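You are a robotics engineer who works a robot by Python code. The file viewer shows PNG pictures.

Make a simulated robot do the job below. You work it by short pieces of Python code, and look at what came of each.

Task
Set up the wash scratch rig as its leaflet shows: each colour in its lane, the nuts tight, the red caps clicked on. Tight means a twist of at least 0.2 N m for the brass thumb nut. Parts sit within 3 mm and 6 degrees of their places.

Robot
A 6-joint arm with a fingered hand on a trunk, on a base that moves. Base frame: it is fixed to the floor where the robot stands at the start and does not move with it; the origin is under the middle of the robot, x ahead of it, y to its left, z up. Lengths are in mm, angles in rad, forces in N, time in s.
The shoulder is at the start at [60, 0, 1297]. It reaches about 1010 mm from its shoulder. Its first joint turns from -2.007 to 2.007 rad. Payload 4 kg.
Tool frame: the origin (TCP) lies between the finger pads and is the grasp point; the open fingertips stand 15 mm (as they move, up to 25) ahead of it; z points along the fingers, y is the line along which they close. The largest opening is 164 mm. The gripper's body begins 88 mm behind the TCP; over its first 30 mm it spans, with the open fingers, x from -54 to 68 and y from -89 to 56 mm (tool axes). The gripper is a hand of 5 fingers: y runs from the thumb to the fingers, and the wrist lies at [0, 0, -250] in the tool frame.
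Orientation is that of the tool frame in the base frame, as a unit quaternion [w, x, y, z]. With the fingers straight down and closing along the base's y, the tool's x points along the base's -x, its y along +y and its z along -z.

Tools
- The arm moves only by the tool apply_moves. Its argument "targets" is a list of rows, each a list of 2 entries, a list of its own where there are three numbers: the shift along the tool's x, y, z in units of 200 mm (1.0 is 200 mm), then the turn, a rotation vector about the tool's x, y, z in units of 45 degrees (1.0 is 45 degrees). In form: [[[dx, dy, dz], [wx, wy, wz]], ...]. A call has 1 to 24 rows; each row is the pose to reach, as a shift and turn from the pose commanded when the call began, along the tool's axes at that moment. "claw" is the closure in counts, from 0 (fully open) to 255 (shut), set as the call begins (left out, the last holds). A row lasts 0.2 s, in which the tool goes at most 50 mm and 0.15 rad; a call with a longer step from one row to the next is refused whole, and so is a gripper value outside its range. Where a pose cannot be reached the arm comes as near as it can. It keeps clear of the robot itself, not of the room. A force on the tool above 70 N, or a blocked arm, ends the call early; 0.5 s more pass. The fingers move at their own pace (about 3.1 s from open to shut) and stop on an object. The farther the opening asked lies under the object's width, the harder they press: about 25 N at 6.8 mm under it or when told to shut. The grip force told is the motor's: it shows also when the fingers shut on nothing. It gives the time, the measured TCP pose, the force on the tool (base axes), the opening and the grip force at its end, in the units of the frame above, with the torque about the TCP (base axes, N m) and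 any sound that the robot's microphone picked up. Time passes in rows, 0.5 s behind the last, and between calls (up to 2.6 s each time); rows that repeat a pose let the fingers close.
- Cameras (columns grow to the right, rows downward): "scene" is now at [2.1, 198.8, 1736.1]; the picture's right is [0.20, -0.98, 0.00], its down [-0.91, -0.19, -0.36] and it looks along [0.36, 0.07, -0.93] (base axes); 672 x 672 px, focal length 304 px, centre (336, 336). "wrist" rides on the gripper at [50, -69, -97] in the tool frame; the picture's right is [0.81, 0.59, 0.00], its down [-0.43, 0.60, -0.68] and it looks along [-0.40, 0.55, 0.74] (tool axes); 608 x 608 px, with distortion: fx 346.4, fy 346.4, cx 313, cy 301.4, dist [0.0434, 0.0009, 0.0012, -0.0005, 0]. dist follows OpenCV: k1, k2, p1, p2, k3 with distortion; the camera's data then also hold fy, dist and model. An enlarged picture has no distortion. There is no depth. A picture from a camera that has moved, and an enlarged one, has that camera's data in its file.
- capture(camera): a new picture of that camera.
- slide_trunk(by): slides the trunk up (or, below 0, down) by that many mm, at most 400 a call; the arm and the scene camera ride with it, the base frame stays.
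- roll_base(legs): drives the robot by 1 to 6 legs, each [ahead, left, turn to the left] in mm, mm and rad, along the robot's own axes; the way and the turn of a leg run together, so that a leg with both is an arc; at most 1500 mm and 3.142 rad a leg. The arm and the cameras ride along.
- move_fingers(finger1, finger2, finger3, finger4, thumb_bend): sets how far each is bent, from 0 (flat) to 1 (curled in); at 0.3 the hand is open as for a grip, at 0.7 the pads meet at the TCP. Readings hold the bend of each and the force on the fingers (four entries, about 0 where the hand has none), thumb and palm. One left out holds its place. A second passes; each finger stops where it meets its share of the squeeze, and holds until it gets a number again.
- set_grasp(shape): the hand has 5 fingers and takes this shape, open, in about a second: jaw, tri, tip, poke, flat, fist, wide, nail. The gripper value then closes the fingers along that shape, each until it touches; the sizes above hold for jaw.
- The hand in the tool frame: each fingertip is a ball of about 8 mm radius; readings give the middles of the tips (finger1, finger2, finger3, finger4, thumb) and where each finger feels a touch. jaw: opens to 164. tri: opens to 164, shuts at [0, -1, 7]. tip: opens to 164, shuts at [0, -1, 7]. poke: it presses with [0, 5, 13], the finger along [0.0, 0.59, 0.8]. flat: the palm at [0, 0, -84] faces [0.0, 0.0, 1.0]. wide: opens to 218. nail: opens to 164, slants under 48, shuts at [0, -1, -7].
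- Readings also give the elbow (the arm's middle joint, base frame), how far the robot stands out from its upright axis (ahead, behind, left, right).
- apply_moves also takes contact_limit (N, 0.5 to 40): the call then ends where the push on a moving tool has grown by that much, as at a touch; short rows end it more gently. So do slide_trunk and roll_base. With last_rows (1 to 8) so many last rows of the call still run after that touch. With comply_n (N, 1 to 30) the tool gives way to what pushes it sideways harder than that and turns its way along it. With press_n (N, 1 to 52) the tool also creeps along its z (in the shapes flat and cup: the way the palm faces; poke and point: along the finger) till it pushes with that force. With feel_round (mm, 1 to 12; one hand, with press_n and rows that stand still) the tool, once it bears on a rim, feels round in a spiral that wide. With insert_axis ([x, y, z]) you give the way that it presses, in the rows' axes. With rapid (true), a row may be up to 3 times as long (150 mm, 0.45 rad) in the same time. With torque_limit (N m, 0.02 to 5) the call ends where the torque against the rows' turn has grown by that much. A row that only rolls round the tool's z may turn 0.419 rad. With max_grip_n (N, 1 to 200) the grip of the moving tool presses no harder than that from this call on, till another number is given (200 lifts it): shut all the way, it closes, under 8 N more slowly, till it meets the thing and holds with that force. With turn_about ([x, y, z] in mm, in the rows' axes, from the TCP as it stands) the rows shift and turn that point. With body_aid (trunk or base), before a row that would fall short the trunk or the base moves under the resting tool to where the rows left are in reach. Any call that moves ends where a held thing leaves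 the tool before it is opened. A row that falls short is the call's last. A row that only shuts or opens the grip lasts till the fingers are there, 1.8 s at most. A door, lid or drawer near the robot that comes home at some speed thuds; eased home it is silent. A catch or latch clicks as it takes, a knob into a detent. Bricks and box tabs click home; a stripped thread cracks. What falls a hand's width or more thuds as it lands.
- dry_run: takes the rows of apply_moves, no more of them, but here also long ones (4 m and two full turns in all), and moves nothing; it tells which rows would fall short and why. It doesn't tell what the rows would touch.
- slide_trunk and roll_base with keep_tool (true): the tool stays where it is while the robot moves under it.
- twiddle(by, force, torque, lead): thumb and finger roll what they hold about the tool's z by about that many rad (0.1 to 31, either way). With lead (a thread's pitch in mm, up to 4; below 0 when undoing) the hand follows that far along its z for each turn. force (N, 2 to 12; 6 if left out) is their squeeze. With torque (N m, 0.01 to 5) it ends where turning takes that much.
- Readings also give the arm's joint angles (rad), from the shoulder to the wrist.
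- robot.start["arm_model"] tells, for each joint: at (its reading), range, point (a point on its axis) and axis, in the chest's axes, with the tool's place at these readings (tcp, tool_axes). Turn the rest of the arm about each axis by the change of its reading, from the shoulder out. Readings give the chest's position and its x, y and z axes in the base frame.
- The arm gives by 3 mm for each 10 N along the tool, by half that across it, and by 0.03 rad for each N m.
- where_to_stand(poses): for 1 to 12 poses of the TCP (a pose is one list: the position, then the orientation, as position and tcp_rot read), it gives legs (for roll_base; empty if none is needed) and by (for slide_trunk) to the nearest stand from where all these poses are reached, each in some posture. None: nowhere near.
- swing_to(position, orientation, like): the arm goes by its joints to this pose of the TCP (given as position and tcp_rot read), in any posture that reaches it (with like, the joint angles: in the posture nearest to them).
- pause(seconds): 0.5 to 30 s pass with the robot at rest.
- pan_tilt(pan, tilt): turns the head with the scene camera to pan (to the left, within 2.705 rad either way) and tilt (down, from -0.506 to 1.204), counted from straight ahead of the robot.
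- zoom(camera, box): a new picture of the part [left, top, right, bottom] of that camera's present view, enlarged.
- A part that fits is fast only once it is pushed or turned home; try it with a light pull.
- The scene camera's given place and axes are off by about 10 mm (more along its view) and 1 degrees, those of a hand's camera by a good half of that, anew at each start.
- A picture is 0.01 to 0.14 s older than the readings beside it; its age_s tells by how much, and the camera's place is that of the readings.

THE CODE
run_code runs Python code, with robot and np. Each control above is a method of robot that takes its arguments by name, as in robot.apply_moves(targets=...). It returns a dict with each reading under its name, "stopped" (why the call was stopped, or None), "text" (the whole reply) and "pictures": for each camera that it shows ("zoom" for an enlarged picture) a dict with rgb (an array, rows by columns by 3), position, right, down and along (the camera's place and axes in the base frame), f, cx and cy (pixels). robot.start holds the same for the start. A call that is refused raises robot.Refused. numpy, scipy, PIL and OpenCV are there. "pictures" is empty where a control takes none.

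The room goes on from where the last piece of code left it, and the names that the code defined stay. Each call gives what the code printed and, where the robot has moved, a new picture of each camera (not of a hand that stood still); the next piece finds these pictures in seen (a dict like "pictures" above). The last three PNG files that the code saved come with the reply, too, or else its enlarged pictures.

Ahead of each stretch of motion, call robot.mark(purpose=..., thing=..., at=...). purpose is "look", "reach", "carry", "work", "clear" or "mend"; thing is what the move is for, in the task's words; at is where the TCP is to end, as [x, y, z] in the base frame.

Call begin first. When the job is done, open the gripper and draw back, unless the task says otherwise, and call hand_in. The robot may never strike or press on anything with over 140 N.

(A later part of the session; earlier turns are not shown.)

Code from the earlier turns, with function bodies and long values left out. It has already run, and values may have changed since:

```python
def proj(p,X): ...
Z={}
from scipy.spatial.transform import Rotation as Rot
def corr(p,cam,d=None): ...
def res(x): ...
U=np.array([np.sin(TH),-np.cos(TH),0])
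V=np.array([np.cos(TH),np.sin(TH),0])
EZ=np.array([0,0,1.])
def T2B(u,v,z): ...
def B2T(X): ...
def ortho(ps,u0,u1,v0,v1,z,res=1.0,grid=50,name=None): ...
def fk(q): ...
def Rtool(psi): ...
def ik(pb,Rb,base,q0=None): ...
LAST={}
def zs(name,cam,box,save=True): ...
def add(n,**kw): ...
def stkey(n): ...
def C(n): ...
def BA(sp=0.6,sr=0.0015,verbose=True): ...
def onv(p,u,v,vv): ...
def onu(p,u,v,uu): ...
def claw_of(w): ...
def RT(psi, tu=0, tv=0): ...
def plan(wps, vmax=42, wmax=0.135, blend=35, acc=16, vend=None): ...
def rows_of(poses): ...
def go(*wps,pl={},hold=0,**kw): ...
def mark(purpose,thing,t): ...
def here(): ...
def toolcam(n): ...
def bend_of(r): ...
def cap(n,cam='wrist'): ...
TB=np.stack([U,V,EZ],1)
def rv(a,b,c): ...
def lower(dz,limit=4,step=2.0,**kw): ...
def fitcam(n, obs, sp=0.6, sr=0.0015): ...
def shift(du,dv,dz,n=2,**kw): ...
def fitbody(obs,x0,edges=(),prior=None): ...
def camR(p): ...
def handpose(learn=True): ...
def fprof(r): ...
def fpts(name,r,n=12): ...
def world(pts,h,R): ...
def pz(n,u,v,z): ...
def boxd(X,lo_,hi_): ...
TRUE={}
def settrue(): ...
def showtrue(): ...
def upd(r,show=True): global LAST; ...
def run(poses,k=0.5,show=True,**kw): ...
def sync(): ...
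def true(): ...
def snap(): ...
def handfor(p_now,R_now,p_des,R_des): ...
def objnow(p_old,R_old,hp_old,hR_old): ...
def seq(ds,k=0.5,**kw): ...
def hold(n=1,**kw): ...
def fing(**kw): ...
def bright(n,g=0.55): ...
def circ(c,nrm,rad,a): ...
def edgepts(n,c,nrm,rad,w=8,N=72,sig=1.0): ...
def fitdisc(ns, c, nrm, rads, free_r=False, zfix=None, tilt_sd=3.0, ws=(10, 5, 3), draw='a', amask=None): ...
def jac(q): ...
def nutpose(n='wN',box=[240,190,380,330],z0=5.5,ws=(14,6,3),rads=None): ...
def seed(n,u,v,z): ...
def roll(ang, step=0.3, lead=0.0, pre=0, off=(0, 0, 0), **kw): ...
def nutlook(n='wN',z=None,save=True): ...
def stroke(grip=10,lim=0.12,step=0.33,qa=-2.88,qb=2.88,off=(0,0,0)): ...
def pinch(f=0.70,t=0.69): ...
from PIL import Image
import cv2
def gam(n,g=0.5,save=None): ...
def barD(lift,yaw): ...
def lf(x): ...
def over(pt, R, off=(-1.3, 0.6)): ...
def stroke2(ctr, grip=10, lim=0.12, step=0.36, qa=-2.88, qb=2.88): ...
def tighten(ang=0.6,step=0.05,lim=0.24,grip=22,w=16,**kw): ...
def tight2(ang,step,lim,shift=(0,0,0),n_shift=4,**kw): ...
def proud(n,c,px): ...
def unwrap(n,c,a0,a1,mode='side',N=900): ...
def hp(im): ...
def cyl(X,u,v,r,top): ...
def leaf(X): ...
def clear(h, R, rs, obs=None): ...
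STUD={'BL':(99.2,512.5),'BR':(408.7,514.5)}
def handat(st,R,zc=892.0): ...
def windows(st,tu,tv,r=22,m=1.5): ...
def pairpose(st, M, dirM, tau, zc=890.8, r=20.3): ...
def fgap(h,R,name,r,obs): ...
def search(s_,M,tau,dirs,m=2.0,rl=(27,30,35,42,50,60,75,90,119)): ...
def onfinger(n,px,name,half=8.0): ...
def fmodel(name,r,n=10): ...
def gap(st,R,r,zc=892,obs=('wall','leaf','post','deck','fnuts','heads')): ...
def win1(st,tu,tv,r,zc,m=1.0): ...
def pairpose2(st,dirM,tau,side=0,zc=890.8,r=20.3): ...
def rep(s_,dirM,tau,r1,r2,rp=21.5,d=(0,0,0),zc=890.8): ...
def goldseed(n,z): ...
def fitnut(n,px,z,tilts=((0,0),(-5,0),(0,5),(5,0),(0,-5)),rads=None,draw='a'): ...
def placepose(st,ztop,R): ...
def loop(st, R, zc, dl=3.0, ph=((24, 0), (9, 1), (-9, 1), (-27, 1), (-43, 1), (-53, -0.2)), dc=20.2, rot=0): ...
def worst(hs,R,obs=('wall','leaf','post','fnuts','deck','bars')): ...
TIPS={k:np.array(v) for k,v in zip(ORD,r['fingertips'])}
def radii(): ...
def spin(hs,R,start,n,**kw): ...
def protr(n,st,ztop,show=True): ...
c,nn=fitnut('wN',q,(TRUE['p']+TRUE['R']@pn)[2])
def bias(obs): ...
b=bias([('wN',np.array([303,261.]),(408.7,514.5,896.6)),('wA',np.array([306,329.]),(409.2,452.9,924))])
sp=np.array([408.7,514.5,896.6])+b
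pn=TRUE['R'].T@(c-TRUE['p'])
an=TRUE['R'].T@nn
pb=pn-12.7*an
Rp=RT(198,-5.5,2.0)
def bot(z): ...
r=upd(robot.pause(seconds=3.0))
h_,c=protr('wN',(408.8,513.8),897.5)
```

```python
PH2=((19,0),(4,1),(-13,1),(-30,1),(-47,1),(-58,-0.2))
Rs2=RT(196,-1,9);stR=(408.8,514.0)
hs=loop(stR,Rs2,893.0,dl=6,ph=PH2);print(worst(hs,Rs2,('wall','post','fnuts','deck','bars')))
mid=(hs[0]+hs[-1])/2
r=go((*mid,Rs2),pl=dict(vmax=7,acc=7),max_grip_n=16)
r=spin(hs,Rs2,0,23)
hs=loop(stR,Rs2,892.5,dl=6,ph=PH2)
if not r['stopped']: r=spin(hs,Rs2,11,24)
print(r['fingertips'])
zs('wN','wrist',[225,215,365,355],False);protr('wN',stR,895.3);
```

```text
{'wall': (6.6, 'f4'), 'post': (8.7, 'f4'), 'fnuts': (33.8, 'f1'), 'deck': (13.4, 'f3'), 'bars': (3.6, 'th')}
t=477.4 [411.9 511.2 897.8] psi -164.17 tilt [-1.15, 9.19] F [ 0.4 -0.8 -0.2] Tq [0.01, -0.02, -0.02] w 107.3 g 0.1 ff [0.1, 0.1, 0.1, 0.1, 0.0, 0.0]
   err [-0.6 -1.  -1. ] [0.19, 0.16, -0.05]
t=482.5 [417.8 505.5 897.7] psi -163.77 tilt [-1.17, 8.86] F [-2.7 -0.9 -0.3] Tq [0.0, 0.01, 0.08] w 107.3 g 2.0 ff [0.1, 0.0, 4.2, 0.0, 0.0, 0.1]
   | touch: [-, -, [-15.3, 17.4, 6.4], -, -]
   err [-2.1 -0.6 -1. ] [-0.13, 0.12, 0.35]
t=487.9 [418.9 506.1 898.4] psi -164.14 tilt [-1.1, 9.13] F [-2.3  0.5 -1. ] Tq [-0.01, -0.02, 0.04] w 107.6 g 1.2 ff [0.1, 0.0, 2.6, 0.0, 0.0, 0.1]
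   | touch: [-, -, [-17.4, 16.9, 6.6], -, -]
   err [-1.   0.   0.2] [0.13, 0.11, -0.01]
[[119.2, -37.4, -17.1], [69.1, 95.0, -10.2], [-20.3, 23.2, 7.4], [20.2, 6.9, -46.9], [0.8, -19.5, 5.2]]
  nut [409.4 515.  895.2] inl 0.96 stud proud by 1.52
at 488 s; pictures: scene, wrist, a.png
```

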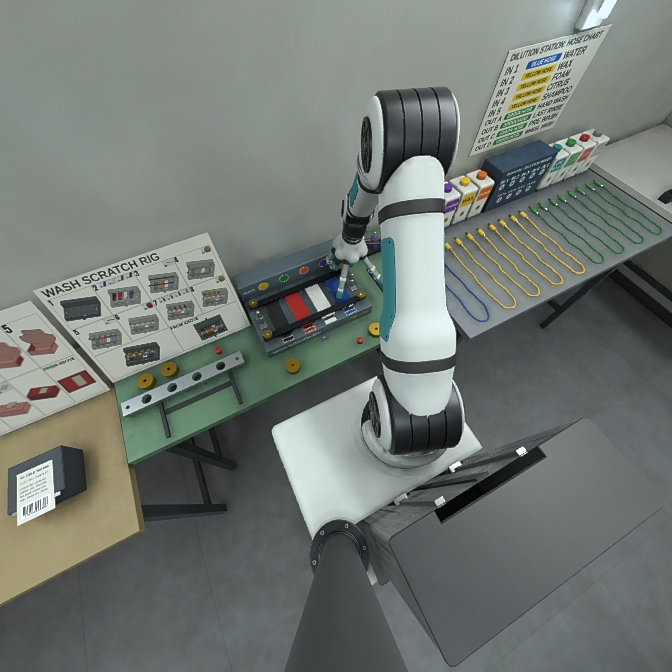

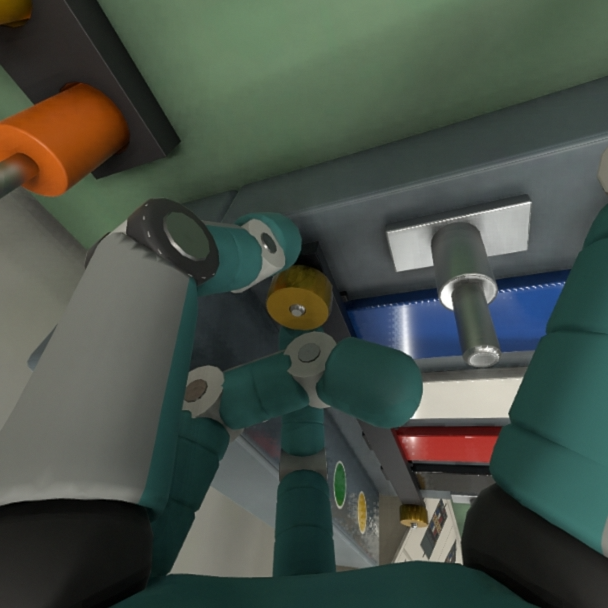

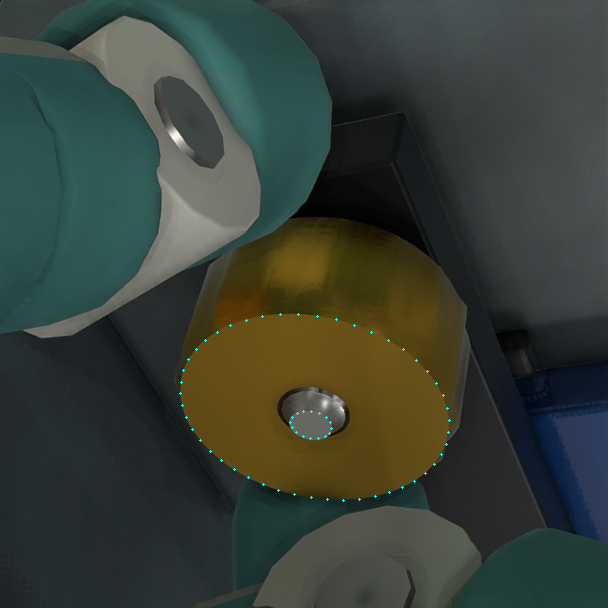

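```python
stR=(409.2,514.5)
for zc in (892.2,891.8,891.4,891.2):
    hs=loop(stR,Rs2,zc,dl=6.0,ph=PH2)
    r=spin(hs,Rs2,11,24)
    zs('wN','wrist',[225,215,365,355],False);h_,c=protr('wN',stR,zc+2)
    if r['stopped'] or h_>3.8: break
```

```text
t=493.1 [418.9 506.1 898. ] psi -163.97 tilt [-1.23, 8.97] F [-4.8 -3.3  0.1] Tq [-0.02, 0.06, 0.1] w 107.5 g 2.8 ff [0.1, 0.0, 5.6, 0.0, 0.0, 0.1]
   | touch: [-, -, [-9.8, 20.7, 6.4], -, -]
   err [-1.4 -0.4  0. ] [-0.03, 0.21, 0.15]
  nut [408.2 514.5 895.2] inl 0.95 stud proud by 1.94
t=498.4 [418.8 506.9 897.7] psi -164.01 tilt [-1.23, 9.03] F [-4.  -2.5  0.2] Tq [-0.0, 0.04, 0.11] w 107.5 g 2.3 ff [0.0, 0.0, 4.7, 0.0, 0.0, 0.0]
   | touch: [-, -, [-12.1, 19.9, 8.2], -, -]
   err [-1.5  0.3  0.2] [0.04, 0.22, 0.11]
  nut [408.3 514.5 894.5] inl 0.99 stud proud by 2.51
t=503.8 [421.4 507.  899.2] psi -164.20 tilt [-0.82, 9.14] F [-2.2 -0.1  1. ] Tq [0.03, 0.05, 0.04] w 107.5 g 1.8 ff [0.1, 0.0, 2.6, 0.0, 0.1, 0.0]
   | touch: [-, -, [-18.3, 21.8, 11.4], -, -]
   err [1.1 0.5 2.1] [0.14, -0.17, -0.08]
  nut [408.8 514.1 895.2] inl 0.96 stud proud by 2.99
t=509.1 [421.1 505.9 895.9] psi -164.45 tilt [-0.74, 9.14] F [-0.2  0.4 -0.3] Tq [0.0, -0.04, 0.01] w 107.9 g 0.1 ff [0.0, 0.1, 0.4, 0.0, 0.1, 0.0]
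   | touch: [-, -, [-23.1, 13.2, 8.0], -, -]
   err [ 0.8 -0.7 -1. ] [0.14, -0.2, -0.33]
  nut [408.7 514.2 893.6] inl 0.98 stud proud by 3.38
at 509 s; pictures: scene, wrist, a.png
```

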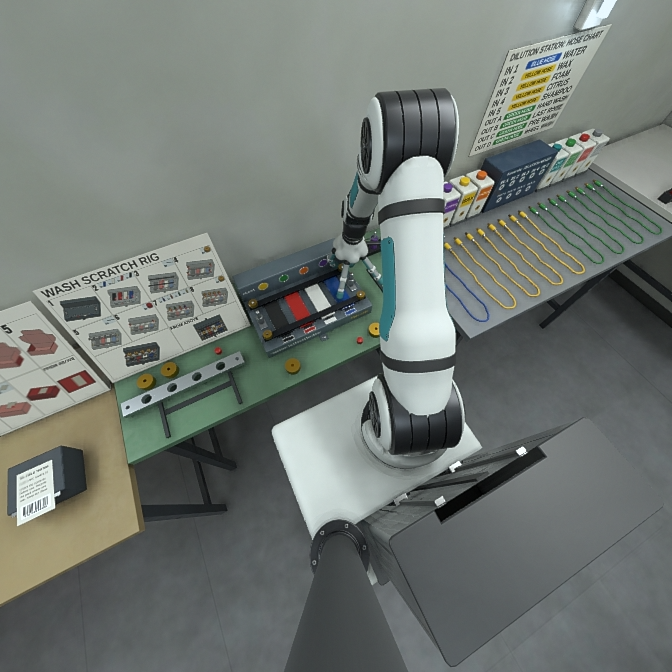

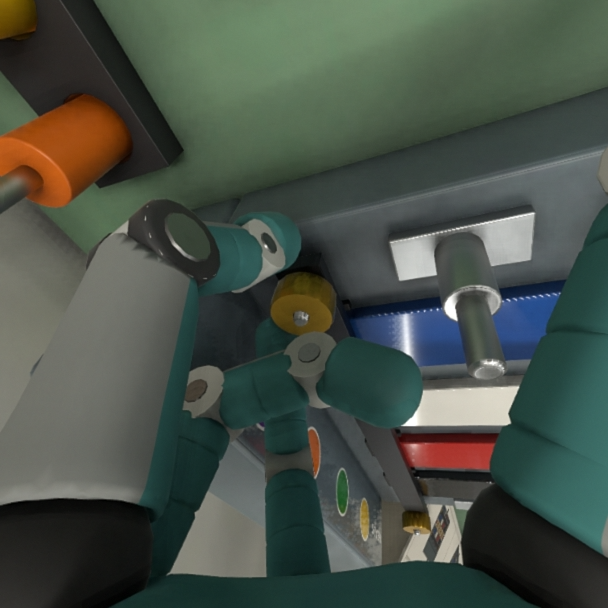

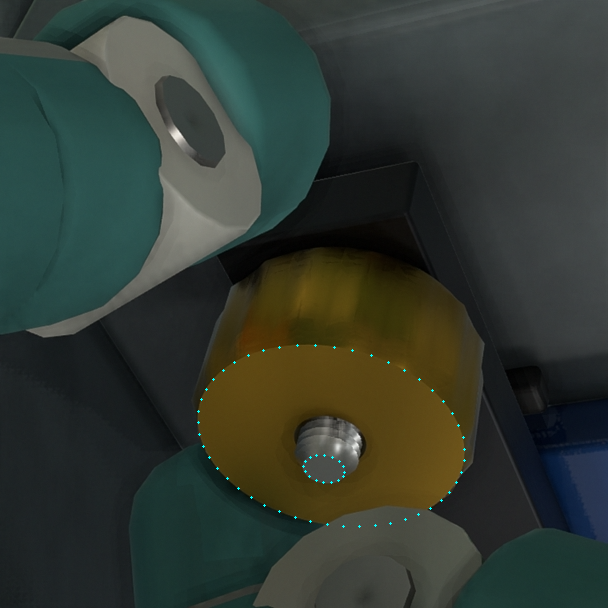

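```python
print(LAST['fingertips'],LAST['bend'],TRUE['R'].T@(c-TRUE['p']))
print(true()+B2T(TRUE['R']@np.array(LAST['fingertips'][2])),hs[10],hs[11])
```

```text
[[119.2, -37.4, -17.1], [69.1, 95.0, -10.2], [-29.4, 16.3, 9.0], [20.2, 6.9, -46.9], [0.3, -19.9, 7.2]] [0.0, 0.0, 0.58, 1.0, 0.64] [-10.9   9.8   3.8]
[397.4 530.9 891.1] [420.3 506.6 896.9] [415.8 512.5 896.9]
at 509 s; pictures: none, as the robot has not moved
```

```python
stR=(408.6,514.2)
hs=loop(stR,Rs2,891.4,dl=5.0,ph=PH2)
ps=[(T2B(*hs[(11+i)%12]),Rs2) for i in range(23)]+[(T2B(*((hs[10]+hs[1])/2+[0,3,0])),Rs2)]
r=run(ps,k=0.3);print(r['fingertips'])
zs('wN','wrist',[225,205,365,345],False);h_,c=protr('wN',stR,893.2)
```

```text
t=514.3 [414.1 510.3 897.3] psi -164.23 tilt [-0.77, 9.01] F [-0.3 -0.4 -0.1] Tq [-0.01, -0.05, -0.05] w 107.8 g 0.0 ff [0.0, 0.0, 0.0, 0.0, 0.1, 0.0]
   err [2.3 0.4 0.1] [0.01, -0.22, -0.11]
[[119.2, -37.4, -17.1], [69.1, 95.0, -10.2], [-31.3, 16.6, 8.5], [20.2, 6.9, -46.9], [0.3, -19.9, 7.2]]
  nut [409.4 514.5 893.6] inl 0.99 stud proud by 3.59
at 514 s; pictures: scene, wrist, a.png
```

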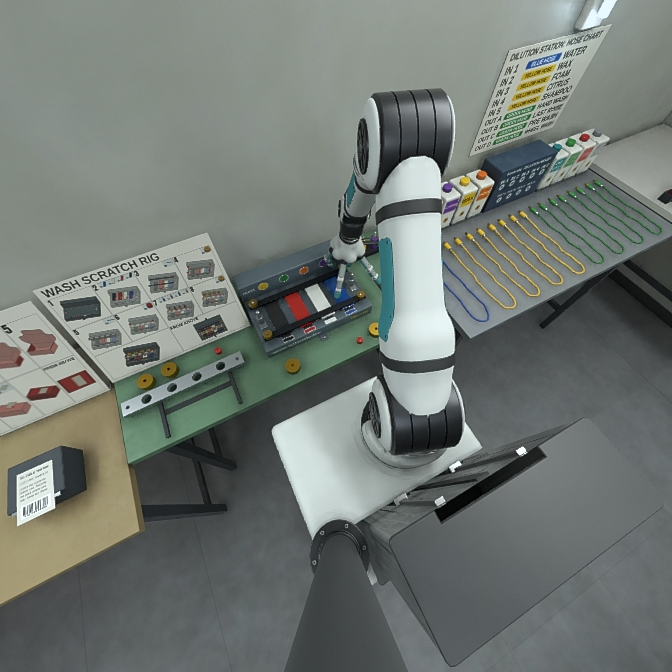

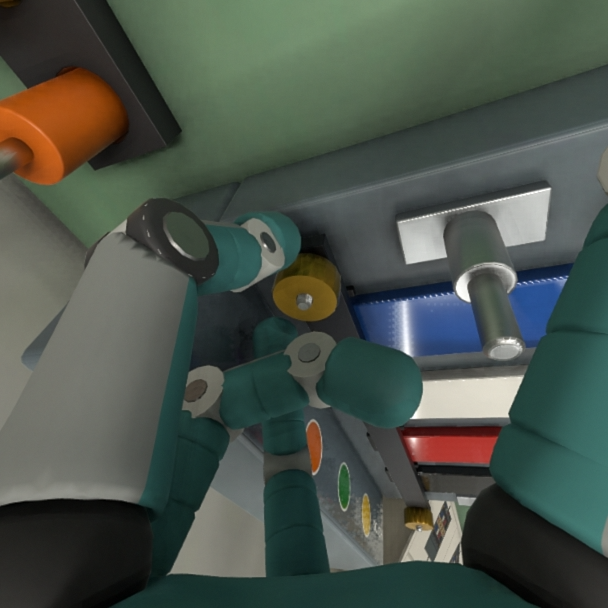

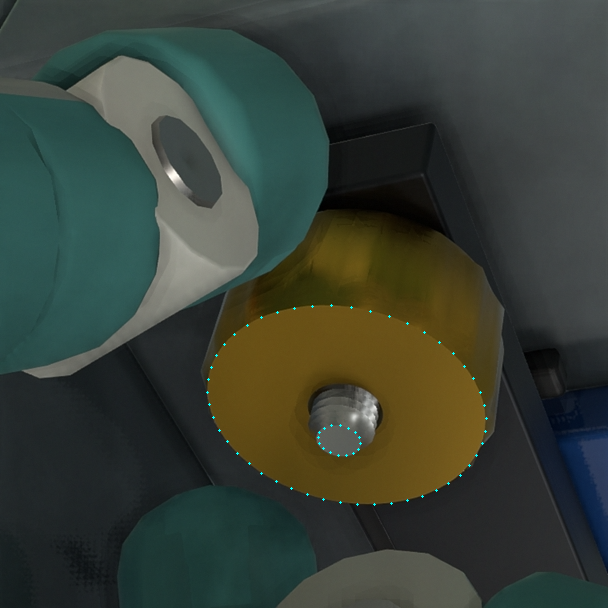

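```python
r=fing(finger3=0.615)
hs=loop(stR,Rs2,891.4,dl=5.0,ph=PH2)
if r['fingertips'][2][0]>-20:
    ps=[(T2B(*hs[i%12]),Rs2) for i in range(23)]+[(T2B(*((hs[10]+hs[1])/2+[0,3,0])),Rs2)]
    r=run(ps,k=0.3);print(r['fingertips'])
zs('wN','wrist',[225,205,365,345],False);h_,c=protr('wN',stR,893.2)
```

```text
t=515.2 [414.1 510.1 897.2] psi -164.23 tilt [-0.79, 9.06] F [-1.1 -0.5 -0.2] Tq [-0.01, -0.01, 0.04] w 107.8 g 0.1 ff [0.0, 0.1, 0.1, 0.1, 0.0, 0.1]
   | mean force: [-0.04, -0.23, -0.3]
   tips [[119.2, -37.4, -17.1], [69.1, 95.0, -10.2], [-16.7, 21.1, 7.1], [20.2, 6.9, -46.9], [0.3, -19.9, 7.2]] [0.0, 0.0, 0.61, 1.0, 0.64]
t=520.5 [413.4 510.9 895.6] psi -164.12 tilt [-0.95, 8.97] F [-0.5  0.4 -0.1] Tq [-0.02, 0.01, 0.0] w 107.6 g 0.4 ff [0.1, 0.1, 0.4, 0.1, 0.0, 0.1]
   | touch: [-, -, [-13.1, 11.5, 5.8], -, -]
   err [ 1.6  1.  -1.5] [-0.03, -0.04, 0.0]
[[119.2, -37.4, -17.1], [69.1, 95.0, -10.2], [-18.4, 16.9, 7.4], [20.2, 6.9, -46.9], [0.8, -20.3, 6.1]]
  nut [408.9 513.4 891.8] inl 1.0 stud proud by 4.07
at 520 s; pictures: scene, wrist, a.png
```

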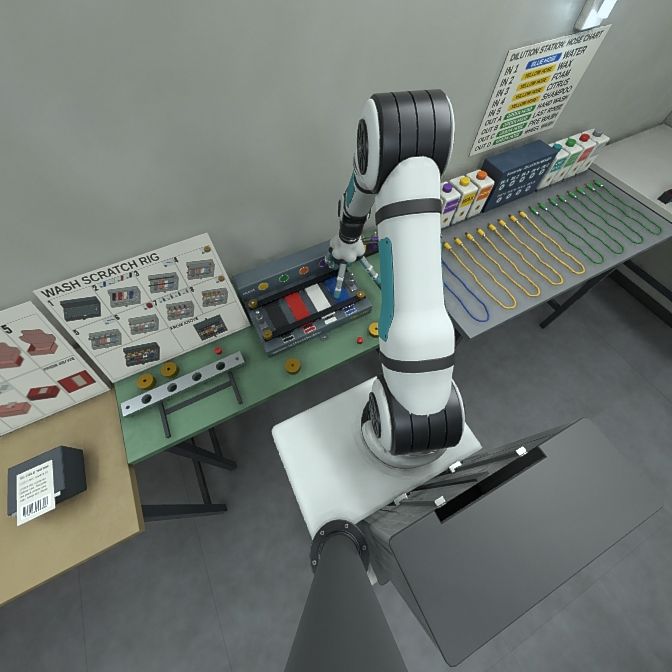

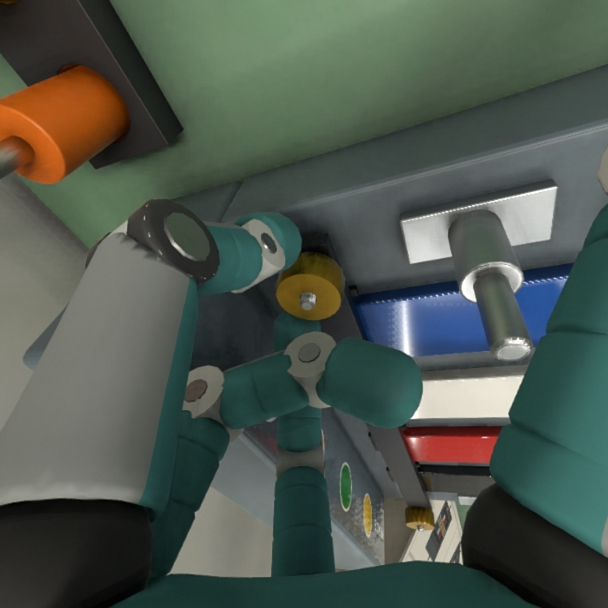

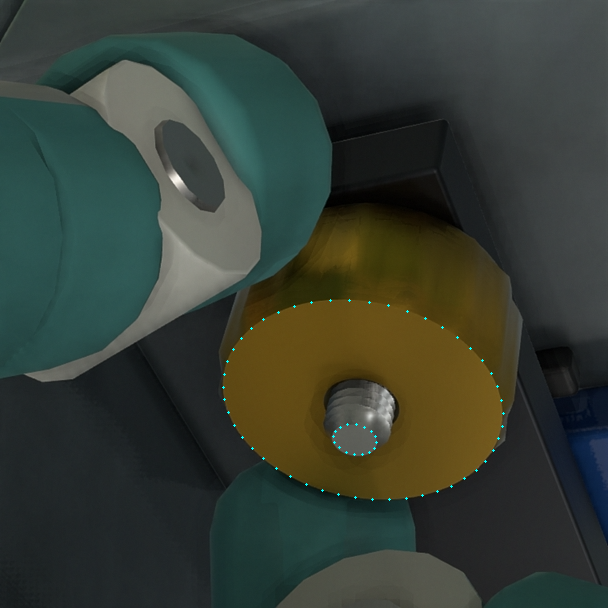

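```python
def pinchpose(st,dirM,tau=8,side=-1.5,zc=890.6,off=(-3,2.5)):
    Rz=Rot.from_rotvec(np.radians(dirM-90)*EZ).as_matrix();R=Rz@RT(198,side,tau)
    return np.array([st[0],st[1],zc])-B2T(R@np.array([off[0],off[1],7.0])),R
for s_,st in STUD.items():
    for dm in range(66,123,4):
        h,R=pinchpose(st,dm);o=clear(h,R,dict(f1=119,f2=119,f4=-1,f3=26,th=19),['wall','leaf','post','fnuts','bars','deck'])
        print(s_,dm,{k:v for k,v in o.items() if v[0]<8},np.round([h[2]+B2T(R@np.array(x))[2] for x in ((0,-17.5,6.5),(-14.5,20,7.5))],1))
```

```text
BL 66 {'wall': (6.5, 'f3'), 'leaf': (-6.7, 'f3'), 'fnuts': (5.5, 'f1'), 'bars': (1.9, 'th')} [891.  891.4]
BL 70 {'leaf': (-6.1, 'f3'), 'bars': (1.9, 'th')} [891.  891.4]
BL 74 {'leaf': (-5.5, 'f3'), 'bars': (1.9, 'th')} [891.  891.4]
BL 78 {'leaf': (-4.6, 'f3'), 'bars': (1.9, 'th')} [891.  891.4]
BL 82 {'leaf': (-2.9, 'f3'), 'bars': (1.9, 'th')} [891.  891.4]
BL 86 {'wall': (7.6, 'f4'), 'leaf': (-1.1, 'f3'), 'bars': (1.9, 'th')} [891.  891.4]
BL 90 {'wall': (7.3, 'f4'), 'leaf': (0.7, 'f3'), 'bars': (1.9, 'th')} [891.  891.4]
BL 94 {'wall': (7.1, 'f4'), 'leaf': (2.4, 'f3'), 'bars': (1.9, 'th')} [891.  891.4]
BL 98 {'wall': (6.9, 'f4'), 'leaf': (4.0, 'f3'), 'bars': (1.9, 'th')} [891.  891.4]
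BL 102 {'wall': (6.5, 'th'), 'leaf': (5.6, 'f3'), 'bars': (1.9, 'th')} [891.  891.4]
BL 106 {'wall': (3.2, 'th'), 'leaf': (7.2, 'f3'), 'bars': (1.9, 'th')} [891.  891.4]
BL 110 {'wall': (0.0, 'th'), 'bars': (1.9, 'th')} [891.  891.4]
BL 114 {'wall': (-3.0, 'th'), 'fnuts': (1.8, 'f2'), 'bars': (1.9, 'th')} [891.  891.4]
BL 118 {'wall': (-5.7, 'th'), 'fnuts': (-3.1, 'f2'), 'bars': (2.1, 'th')} [891.  891.4]
BL 122 {'wall': (-8.3, 'th'), 'fnuts': (-3.1, 'f2'), 'bars': (2.4, 'th')} [891.  891.4]
BR 66 {'wall': (-3.3, 'f3'), 'fnuts': (5.7, 'f1'), 'bars': (3.4, 'th')} [891.  891.4]
BR 70 {'wall': (-0.7, 'f3'), 'bars': (3.5, 'th')} [891.  891.4]
BR 74 {'wall': (2.2, 'f3'), 'bars': (3.6, 'th')} [891.  891.4]
BR 78 {'wall': (5.2, 'f3'), 'bars': (3.5, 'f3')} [891.  891.4]
BR 82 {'wall': (6.3, 'f4'), 'bars': (3.5, 'f3')} [891.  891.4]
BR 86 {'wall': (5.9, 'f4'), 'bars': (3.5, 'f3')} [891.  891.4]
BR 90 {'wall': (5.6, 'f4'), 'bars': (3.5, 'f3')} [891.  891.4]
BR 94 {'wall': (5.4, 'f4'), 'bars': (3.4, 'th')} [891.  891.4]
BR 98 {'wall': (5.2, 'f4'), 'bars': (3.2, 'th')} [891.  891.4]
BR 102 {'wall': (5.2, 'f4'), 'bars': (2.9, 'th')} [891.  891.4]
BR 106 {'wall': (5.2, 'f4'), 'bars': (2.7, 'th')} [891.  891.4]
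BR 110 {'wall': (5.3, 'f4'), 'bars': (2.6, 'th')} [891.  891.4]
BR 114 {'wall': (5.3, 'th'), 'fnuts': (1.6, 'f2'), 'bars': (2.6, 'th')} [891.  891.4]
BR 118 {'wall': (2.7, 'th'), 'fnuts': (-3.1, 'f2'), 'bars': (2.8, 'th')} [891.  891.4]
BR 122 {'wall': (0.0, 'th'), 'fnuts': (-3.1, 'f2'), 'bars': (3.1, 'th')} [891.  891.4]
at 520 s; pictures: none, as the robot has not moved
```

```python
stR=(408.9,514.0)
fing(thumb_bend=0.63,finger3=0.595)
h,R=pinchpose(stR,111);r=go((*h,R),pl=dict(vmax=8,acc=8),max_grip_n=24)
zs('w_0','wrist',[235,205,375,345],False);h_,c=protr('w_0',stR,892.5);print(TRUE['R'].T@(c-TRUE['p']))
r=fing(thumb_bend=0.73,finger3=0.73);print(r.get('touch'))
zs('w_1','wrist',[235,205,375,345])
```

```text
t=521.5 [412.8 511.6 896.8] psi -164.19 tilt [-1.03, 8.93] F [-0.1  0.7 -0.6] Tq [0.01, -0.01, 0.01] w 107.5 g 0.0 ff [0.1, 0.0, 0.0, 0.0, 0.1, 0.1]
   | mean force: [0.04, -0.02, 0.2]
   tips [[119.2, -37.4, -17.1], [69.1, 95.0, -10.2], [-17.9, 24.2, 6.8], [20.2, 6.9, -46.9], [-0.1, -21.7, 5.8]] [0.0, 0.0, 0.59, 1.0, 0.63]
t=522.7 [413.  511.3 896.7] psi -141.02 tilt [-4.47, 6.69] F [-0.1  0.1 -0.2] Tq [-0.02, -0.04, 0.02] w 99.4 g 0.2 ff [0.0, 0.0, 0.1, 0.0, 0.1, 0.0]
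   err [-0.3 -1.1 -0.5] [-0.23, 0.21, 0.06]
  nut [408.8 512.5 892.5] inl 1.0 stud proud by 4.19
[-3.   2.6  4.6]
t=524.0 [417.6 516.2 900.8] psi -141.02 tilt [-4.46, 7.35] F [8.8 6.6 4.7] Tq [-0.06, 0.25, 0.06] w 101.8 g 18.6 ff [0.0, 0.0, 16.7, 0.0, 20.0, 0.0]
   | mean force: [4.24, 0.24, 2.57]
   | touch: [-, -, [-11.1, 21.3, 16.4], -, [-0.2, -4.6, 8.4]]
   tips [[112.6, -36.3, -10.6], [69.1, 95.0, -10.2], [-14.2, 21.9, 11.6], [20.2, 6.9, -46.9], [-0.9, -9.9, 7.9]] [0.0, 0.0, 0.59, 1.0, 0.7]
[None, None, [-11.1, 21.3, 16.4], None, [-0.2, -4.6, 8.4]]
at 524 s; pictures: scene, wrist, a.png, w_1.png
```

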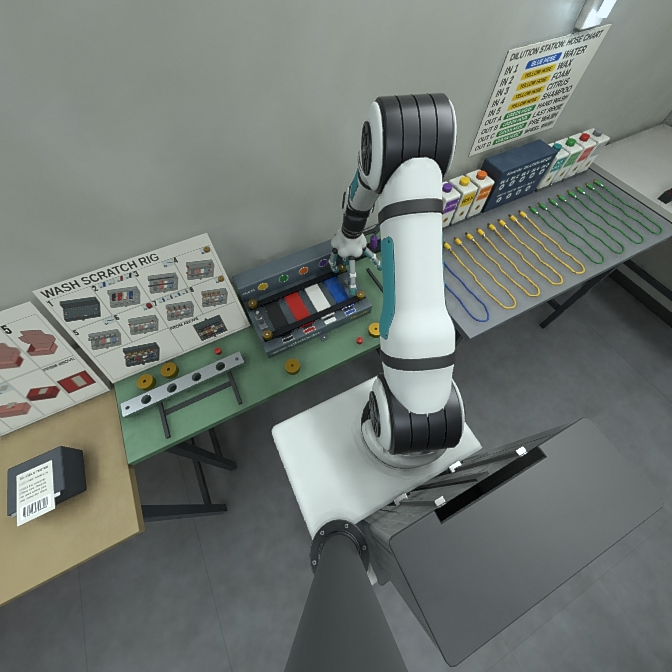

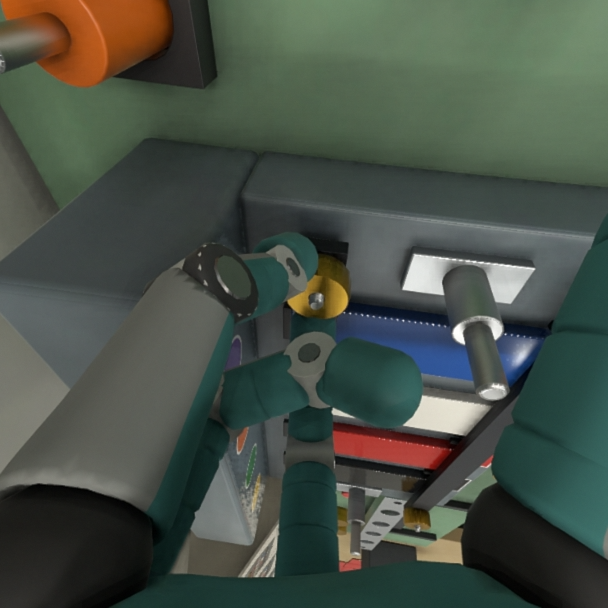

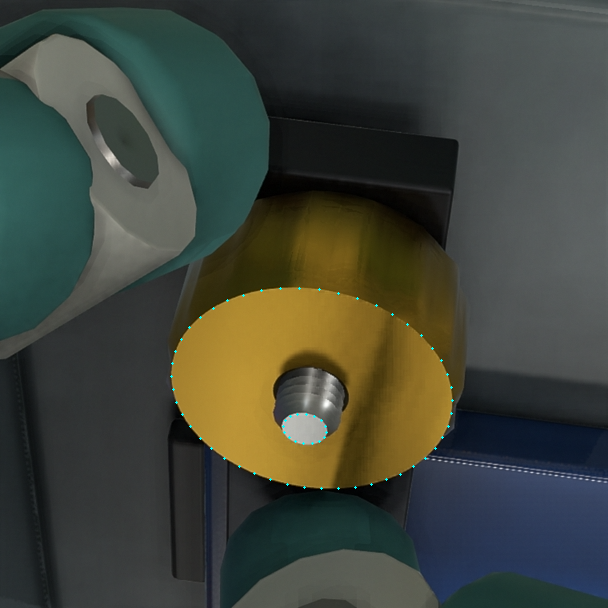

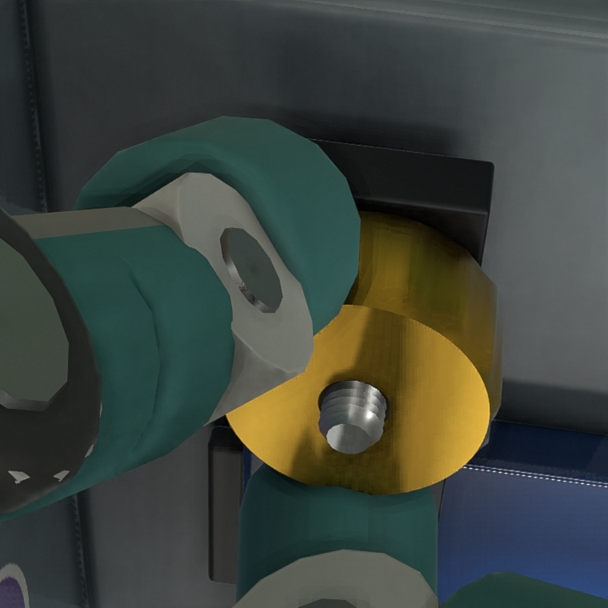

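```python
def twist(st,deg,n,shift=(0,0,0),tilt=(0,0),lim=None,**kw):
    # clockwise about the stud's axis
    sync();p0=true().copy();R0=TRUE['R'].copy();pv=np.array([st[0],st[1],891.]);ps=[]
    for i in range(1,n+1):
        f=i/n;g=min(1,2*f);Rz=Rot.from_rotvec([0,0,-np.radians(deg)*f]).as_matrix()@Rot.from_rotvec(np.radians([tilt[1]*g,-tilt[0]*g,0])).as_matrix()
        ps.append((T2B(*(pv+Rz@(p0-pv)+np.array(shift)*g)),TB@Rz@TB.T@R0))
    if lim: kw['torque_limit']=lim
    r=run(ps,k=0,**kw);sync();return r
def nuttq(st,r=None):
    r=r or LAST;F=B2T(r['ft_force']);T=B2T(np.array(r['wrist_torque'])*1000)/1000;d=(np.array([st[0],st[1],891])-true())/1000
    t=T-np.cross(d,F);print('   twist on the nut %.3f'%t[2],r['fingertips'][1:3],r['fingertips'][4]);return t[2]
r=twist(stR,16,4,shift=(-1.5,-2.5,-0.5),tilt=(-3,0));nuttq(stR)
zs('w_2','wrist',[235,205,375,345])
```

```text
t=525.2 [419.3 512.1 898.8] psi -157.13 tilt [-4.83, 9.5] F [18.1  8.9  0.3] Tq [0.1, -0.06, -0.02] w 101.9 g 16.5 ff [0.0, 0.1, 6.8, 0.0, 26.0, 0.0]
   | touch: [-, -, [-12.8, 19.0, 13.0], -, [-1.2, -4.6, 6.9]]
   err [ 2.4  1.  -1.1] [0.37, -0.27, -0.11]
   twist on the nut 0.107 [[69.1, 95.0, -10.2], [-16.5, 22.1, 13.2]] [-0.2, -8.0, 6.4]
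at 525 s; pictures: scene, wrist, w_2.png
```

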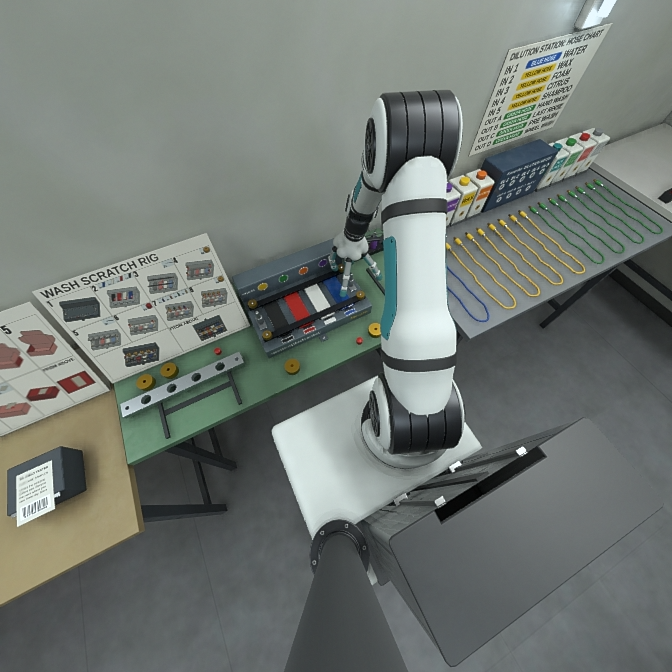

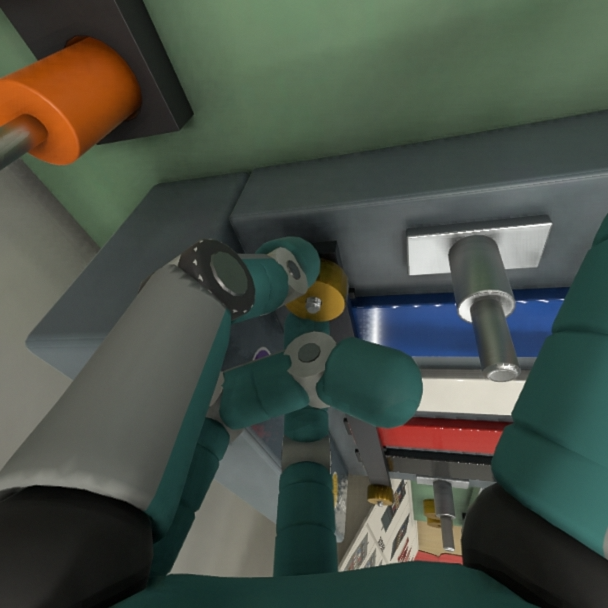

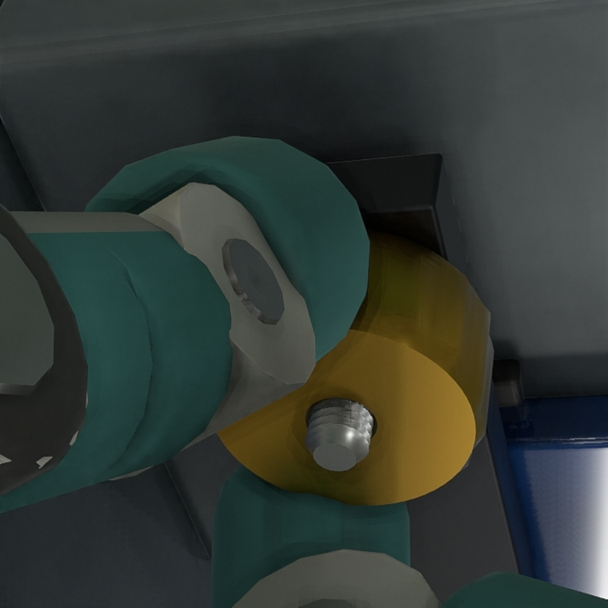

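```python
r=twist(stR,17,4,shift=(0,-1.5,-0.7));nuttq(stR)
zs('w_3','wrist',[235,205,375,345],False)
import io,contextlib
def facets(ns,st,a0=-70,a1=40,z=892.5):
    ims=[]
    for n in ns:
        with contextlib.redirect_stdout(io.StringIO()): h_,c=protr(n,st,z)
        ims.append((255*(unwrap(n,c,a0,a1,N=770)/255.)**0.45).astype('u1'));print(n,'proud %.2f'%h_,B2T(c))
    Image.fromarray(np.vstack(ims)).save('b.png')
facets(['w_0','w_1','w_2','w_3'],stR)
```

```text
t=526.4 [419.  507.2 899.1] psi -174.37 tilt [-1.78, 10.52] F [18.3  7.1  1.6] Tq [0.09, -0.04, -0.02] w 101.9 g 15.9 ff [0.0, 0.1, 7.2, 0.1, 24.4, 0.0]
   | touch: [-, -, [-14.7, 17.6, 12.0], -, [-0.9, -3.4, 5.9]]
   err [ 0.7 -0.5  1. ] [-0.0, -0.02, -0.24]
   twist on the nut 0.177 [[69.1, 95.0, -10.2], [-18.5, 22.6, 13.3]] [-0.2, -8.0, 6.4]
w_0 proud 4.19 [408.8 512.5 892.5]
w_1 proud 4.04 [408.6 513.7 892.7]
w_2 proud 4.22 [408.2 513.8 891.9]
w_3 proud 4.25 [408.6 513.8 892.6]
at 526 s; pictures: scene, wrist, a.png, b.png
```

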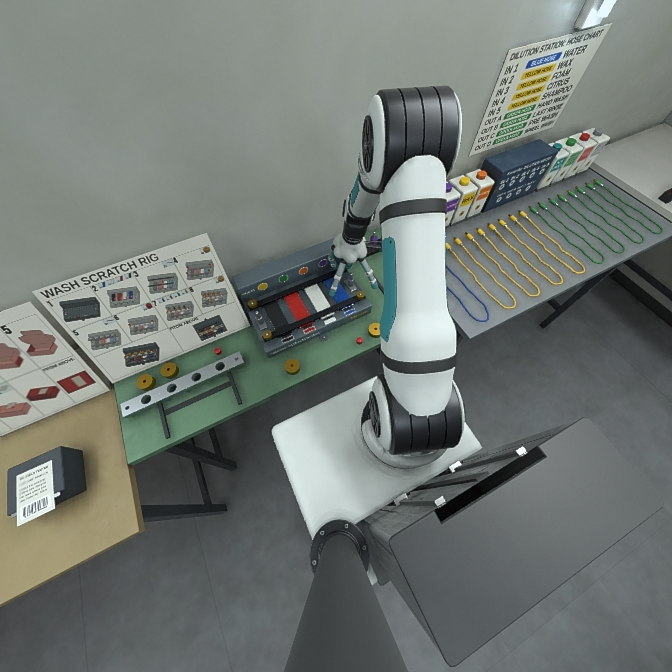

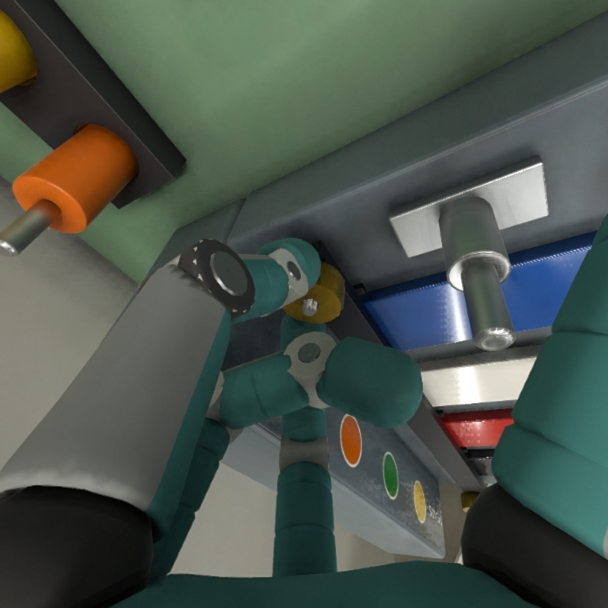

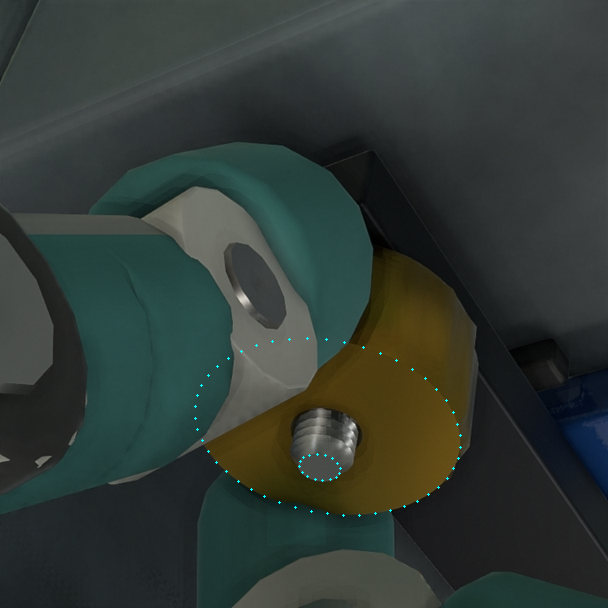

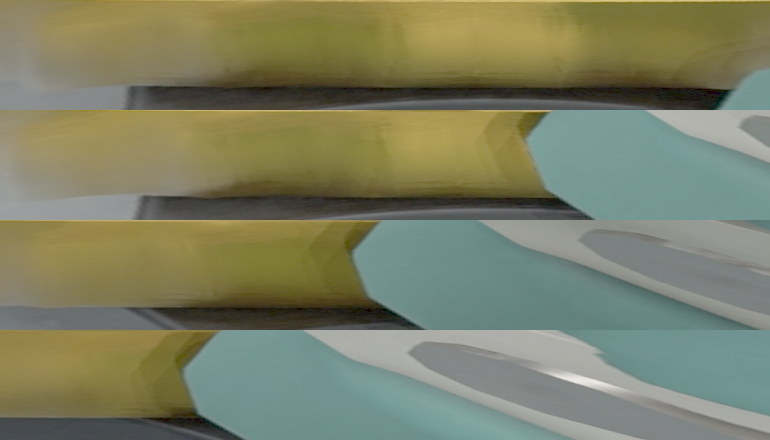

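```python
def tipw(i): return true()+B2T(TRUE['R']@np.array(LAST['fingertips'][i]))
def drag(st,deg,n,inward=0,dz=0,**kw):
    sync();t0=tipw(4);v=t0[:2]-np.array(st);rho=np.linalg.norm(v);a0=np.arctan2(v[1],v[0]);ds=[]
    for i in range(1,n+1):
        a=a0-np.radians(deg)*i/n;rr=rho-inward*i/n;ds.append((*(rr*np.array([np.cos(a),np.sin(a)])-v),dz*i/n))
    print('   thumb at %.0f deg, r %.1f, z %.1f'%(np.degrees(a0),rho,t0[2]))
    r=seq(ds,k=0,**kw);sync();return r
r=drag(stR,12,3,inward=1.5,dz=-0.5);nuttq(stR);print(tipw(4))
zs('w_4','wrist',[235,205,375,345])
```

```text
thumb at -15 deg, r 18.4, z 892.7
t=527.2 [418.1 505.3 899.8] psi -174.46 tilt [-1.66, 10.63] F [24.   8.1  2.2] Tq [0.06, -0.08, -0.09] w 101.8 g 16.3 ff [0.0, 0.1, 6.5, 0.0, 26.6, 0.0]
   | touch: [-, -, [-16.9, 15.8, 12.3], -, [-1.6, -3.9, 6.5]]
   err [1.8 1.1 1.3] [0.1, -0.11, -0.1]
   twist on the nut 0.192 [[69.1, 95.0, -10.2], [-21.1, 20.2, 13.1]] [-0.2, -8.0, 6.4]
[425.8 507.5 893.5]
at 527 s; pictures: scene, wrist, w_4.png
```

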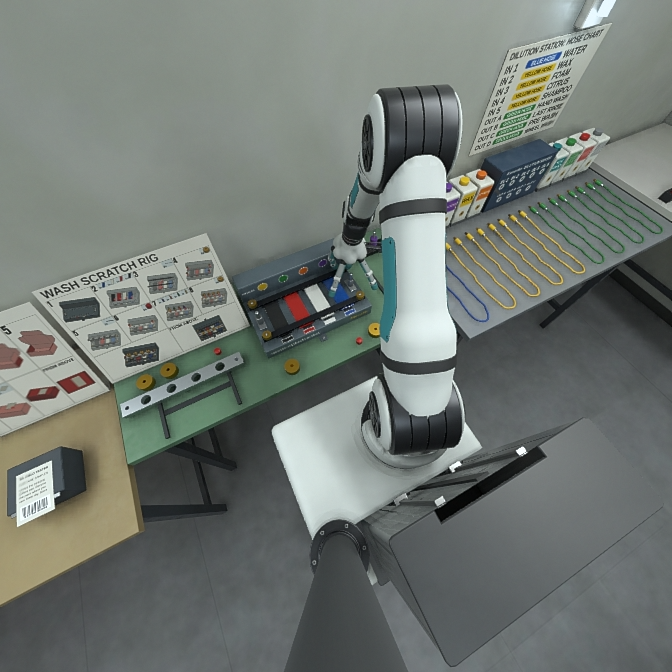

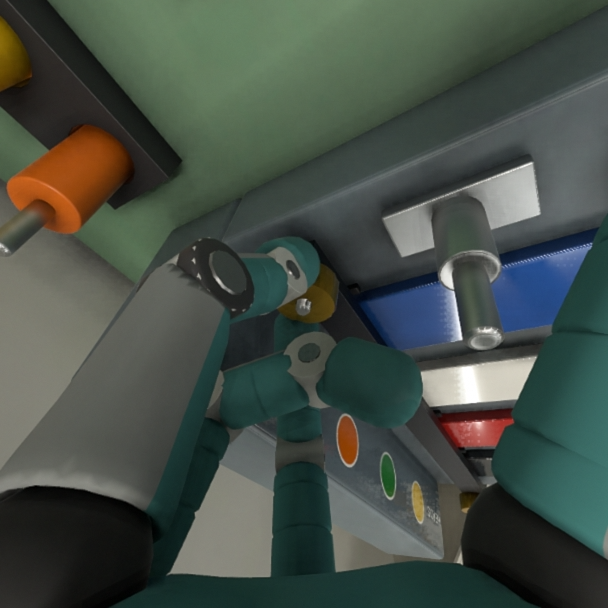

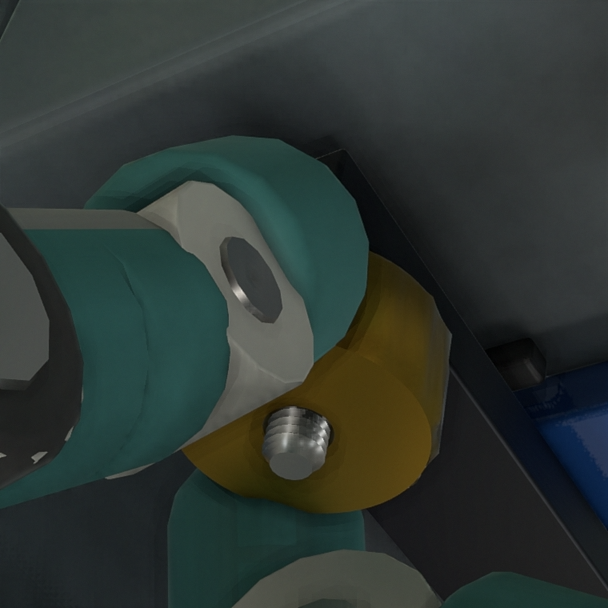

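```python
def facets(ns,st,a0,a1,z=892.5):
    ims=[]
    for n in ns:
        with contextlib.redirect_stdout(io.StringIO()): h_,c=protr(n,st,z)
        cs=C(n);a=np.radians(np.linspace(a0,a1,1000));zz=np.linspace(1,-15,200);A,ZZ=np.meshgrid(a,zz)
        X=c+(12.9*np.cos(A))[...,None]*U+(12.9*np.sin(A))[...,None]*V+ZZ[...,None]*EZ
        q=proj(cs,X.reshape(-1,3)).reshape(200,1000,2).astype('f4');im=cv2.remap(Z[n]['rgb'],q[...,0],q[...,1],cv2.INTER_CUBIC).astype('f4')
        im=np.clip(128+(im-cv2.GaussianBlur(im,(0,0),25))*5,0,255).astype('u1')
        for d in range(a0,a1,10): x=int((d-a0)/(a1-a0)*1000);cv2.line(im,(x,0),(x,8),(255,0,0),1)
        ims.append(im);print(n,'proud %.2f'%h_,B2T(c))
    Image.fromarray(np.vstack(ims)).save('b.png')
facets(['w_0','w_1','w_2','w_3','w_4'],stR,-110,10)
```

```text
w_0 proud 4.19 [408.8 512.5 892.5]
w_1 proud 4.04 [408.6 513.7 892.7]
w_2 proud 4.22 [408.2 513.8 891.9]
w_3 proud 4.25 [408.6 513.8 892.6]
w_4 proud 4.25 [408.9 514.4 893.4]
at 527 s; pictures: a.png, b.png
```

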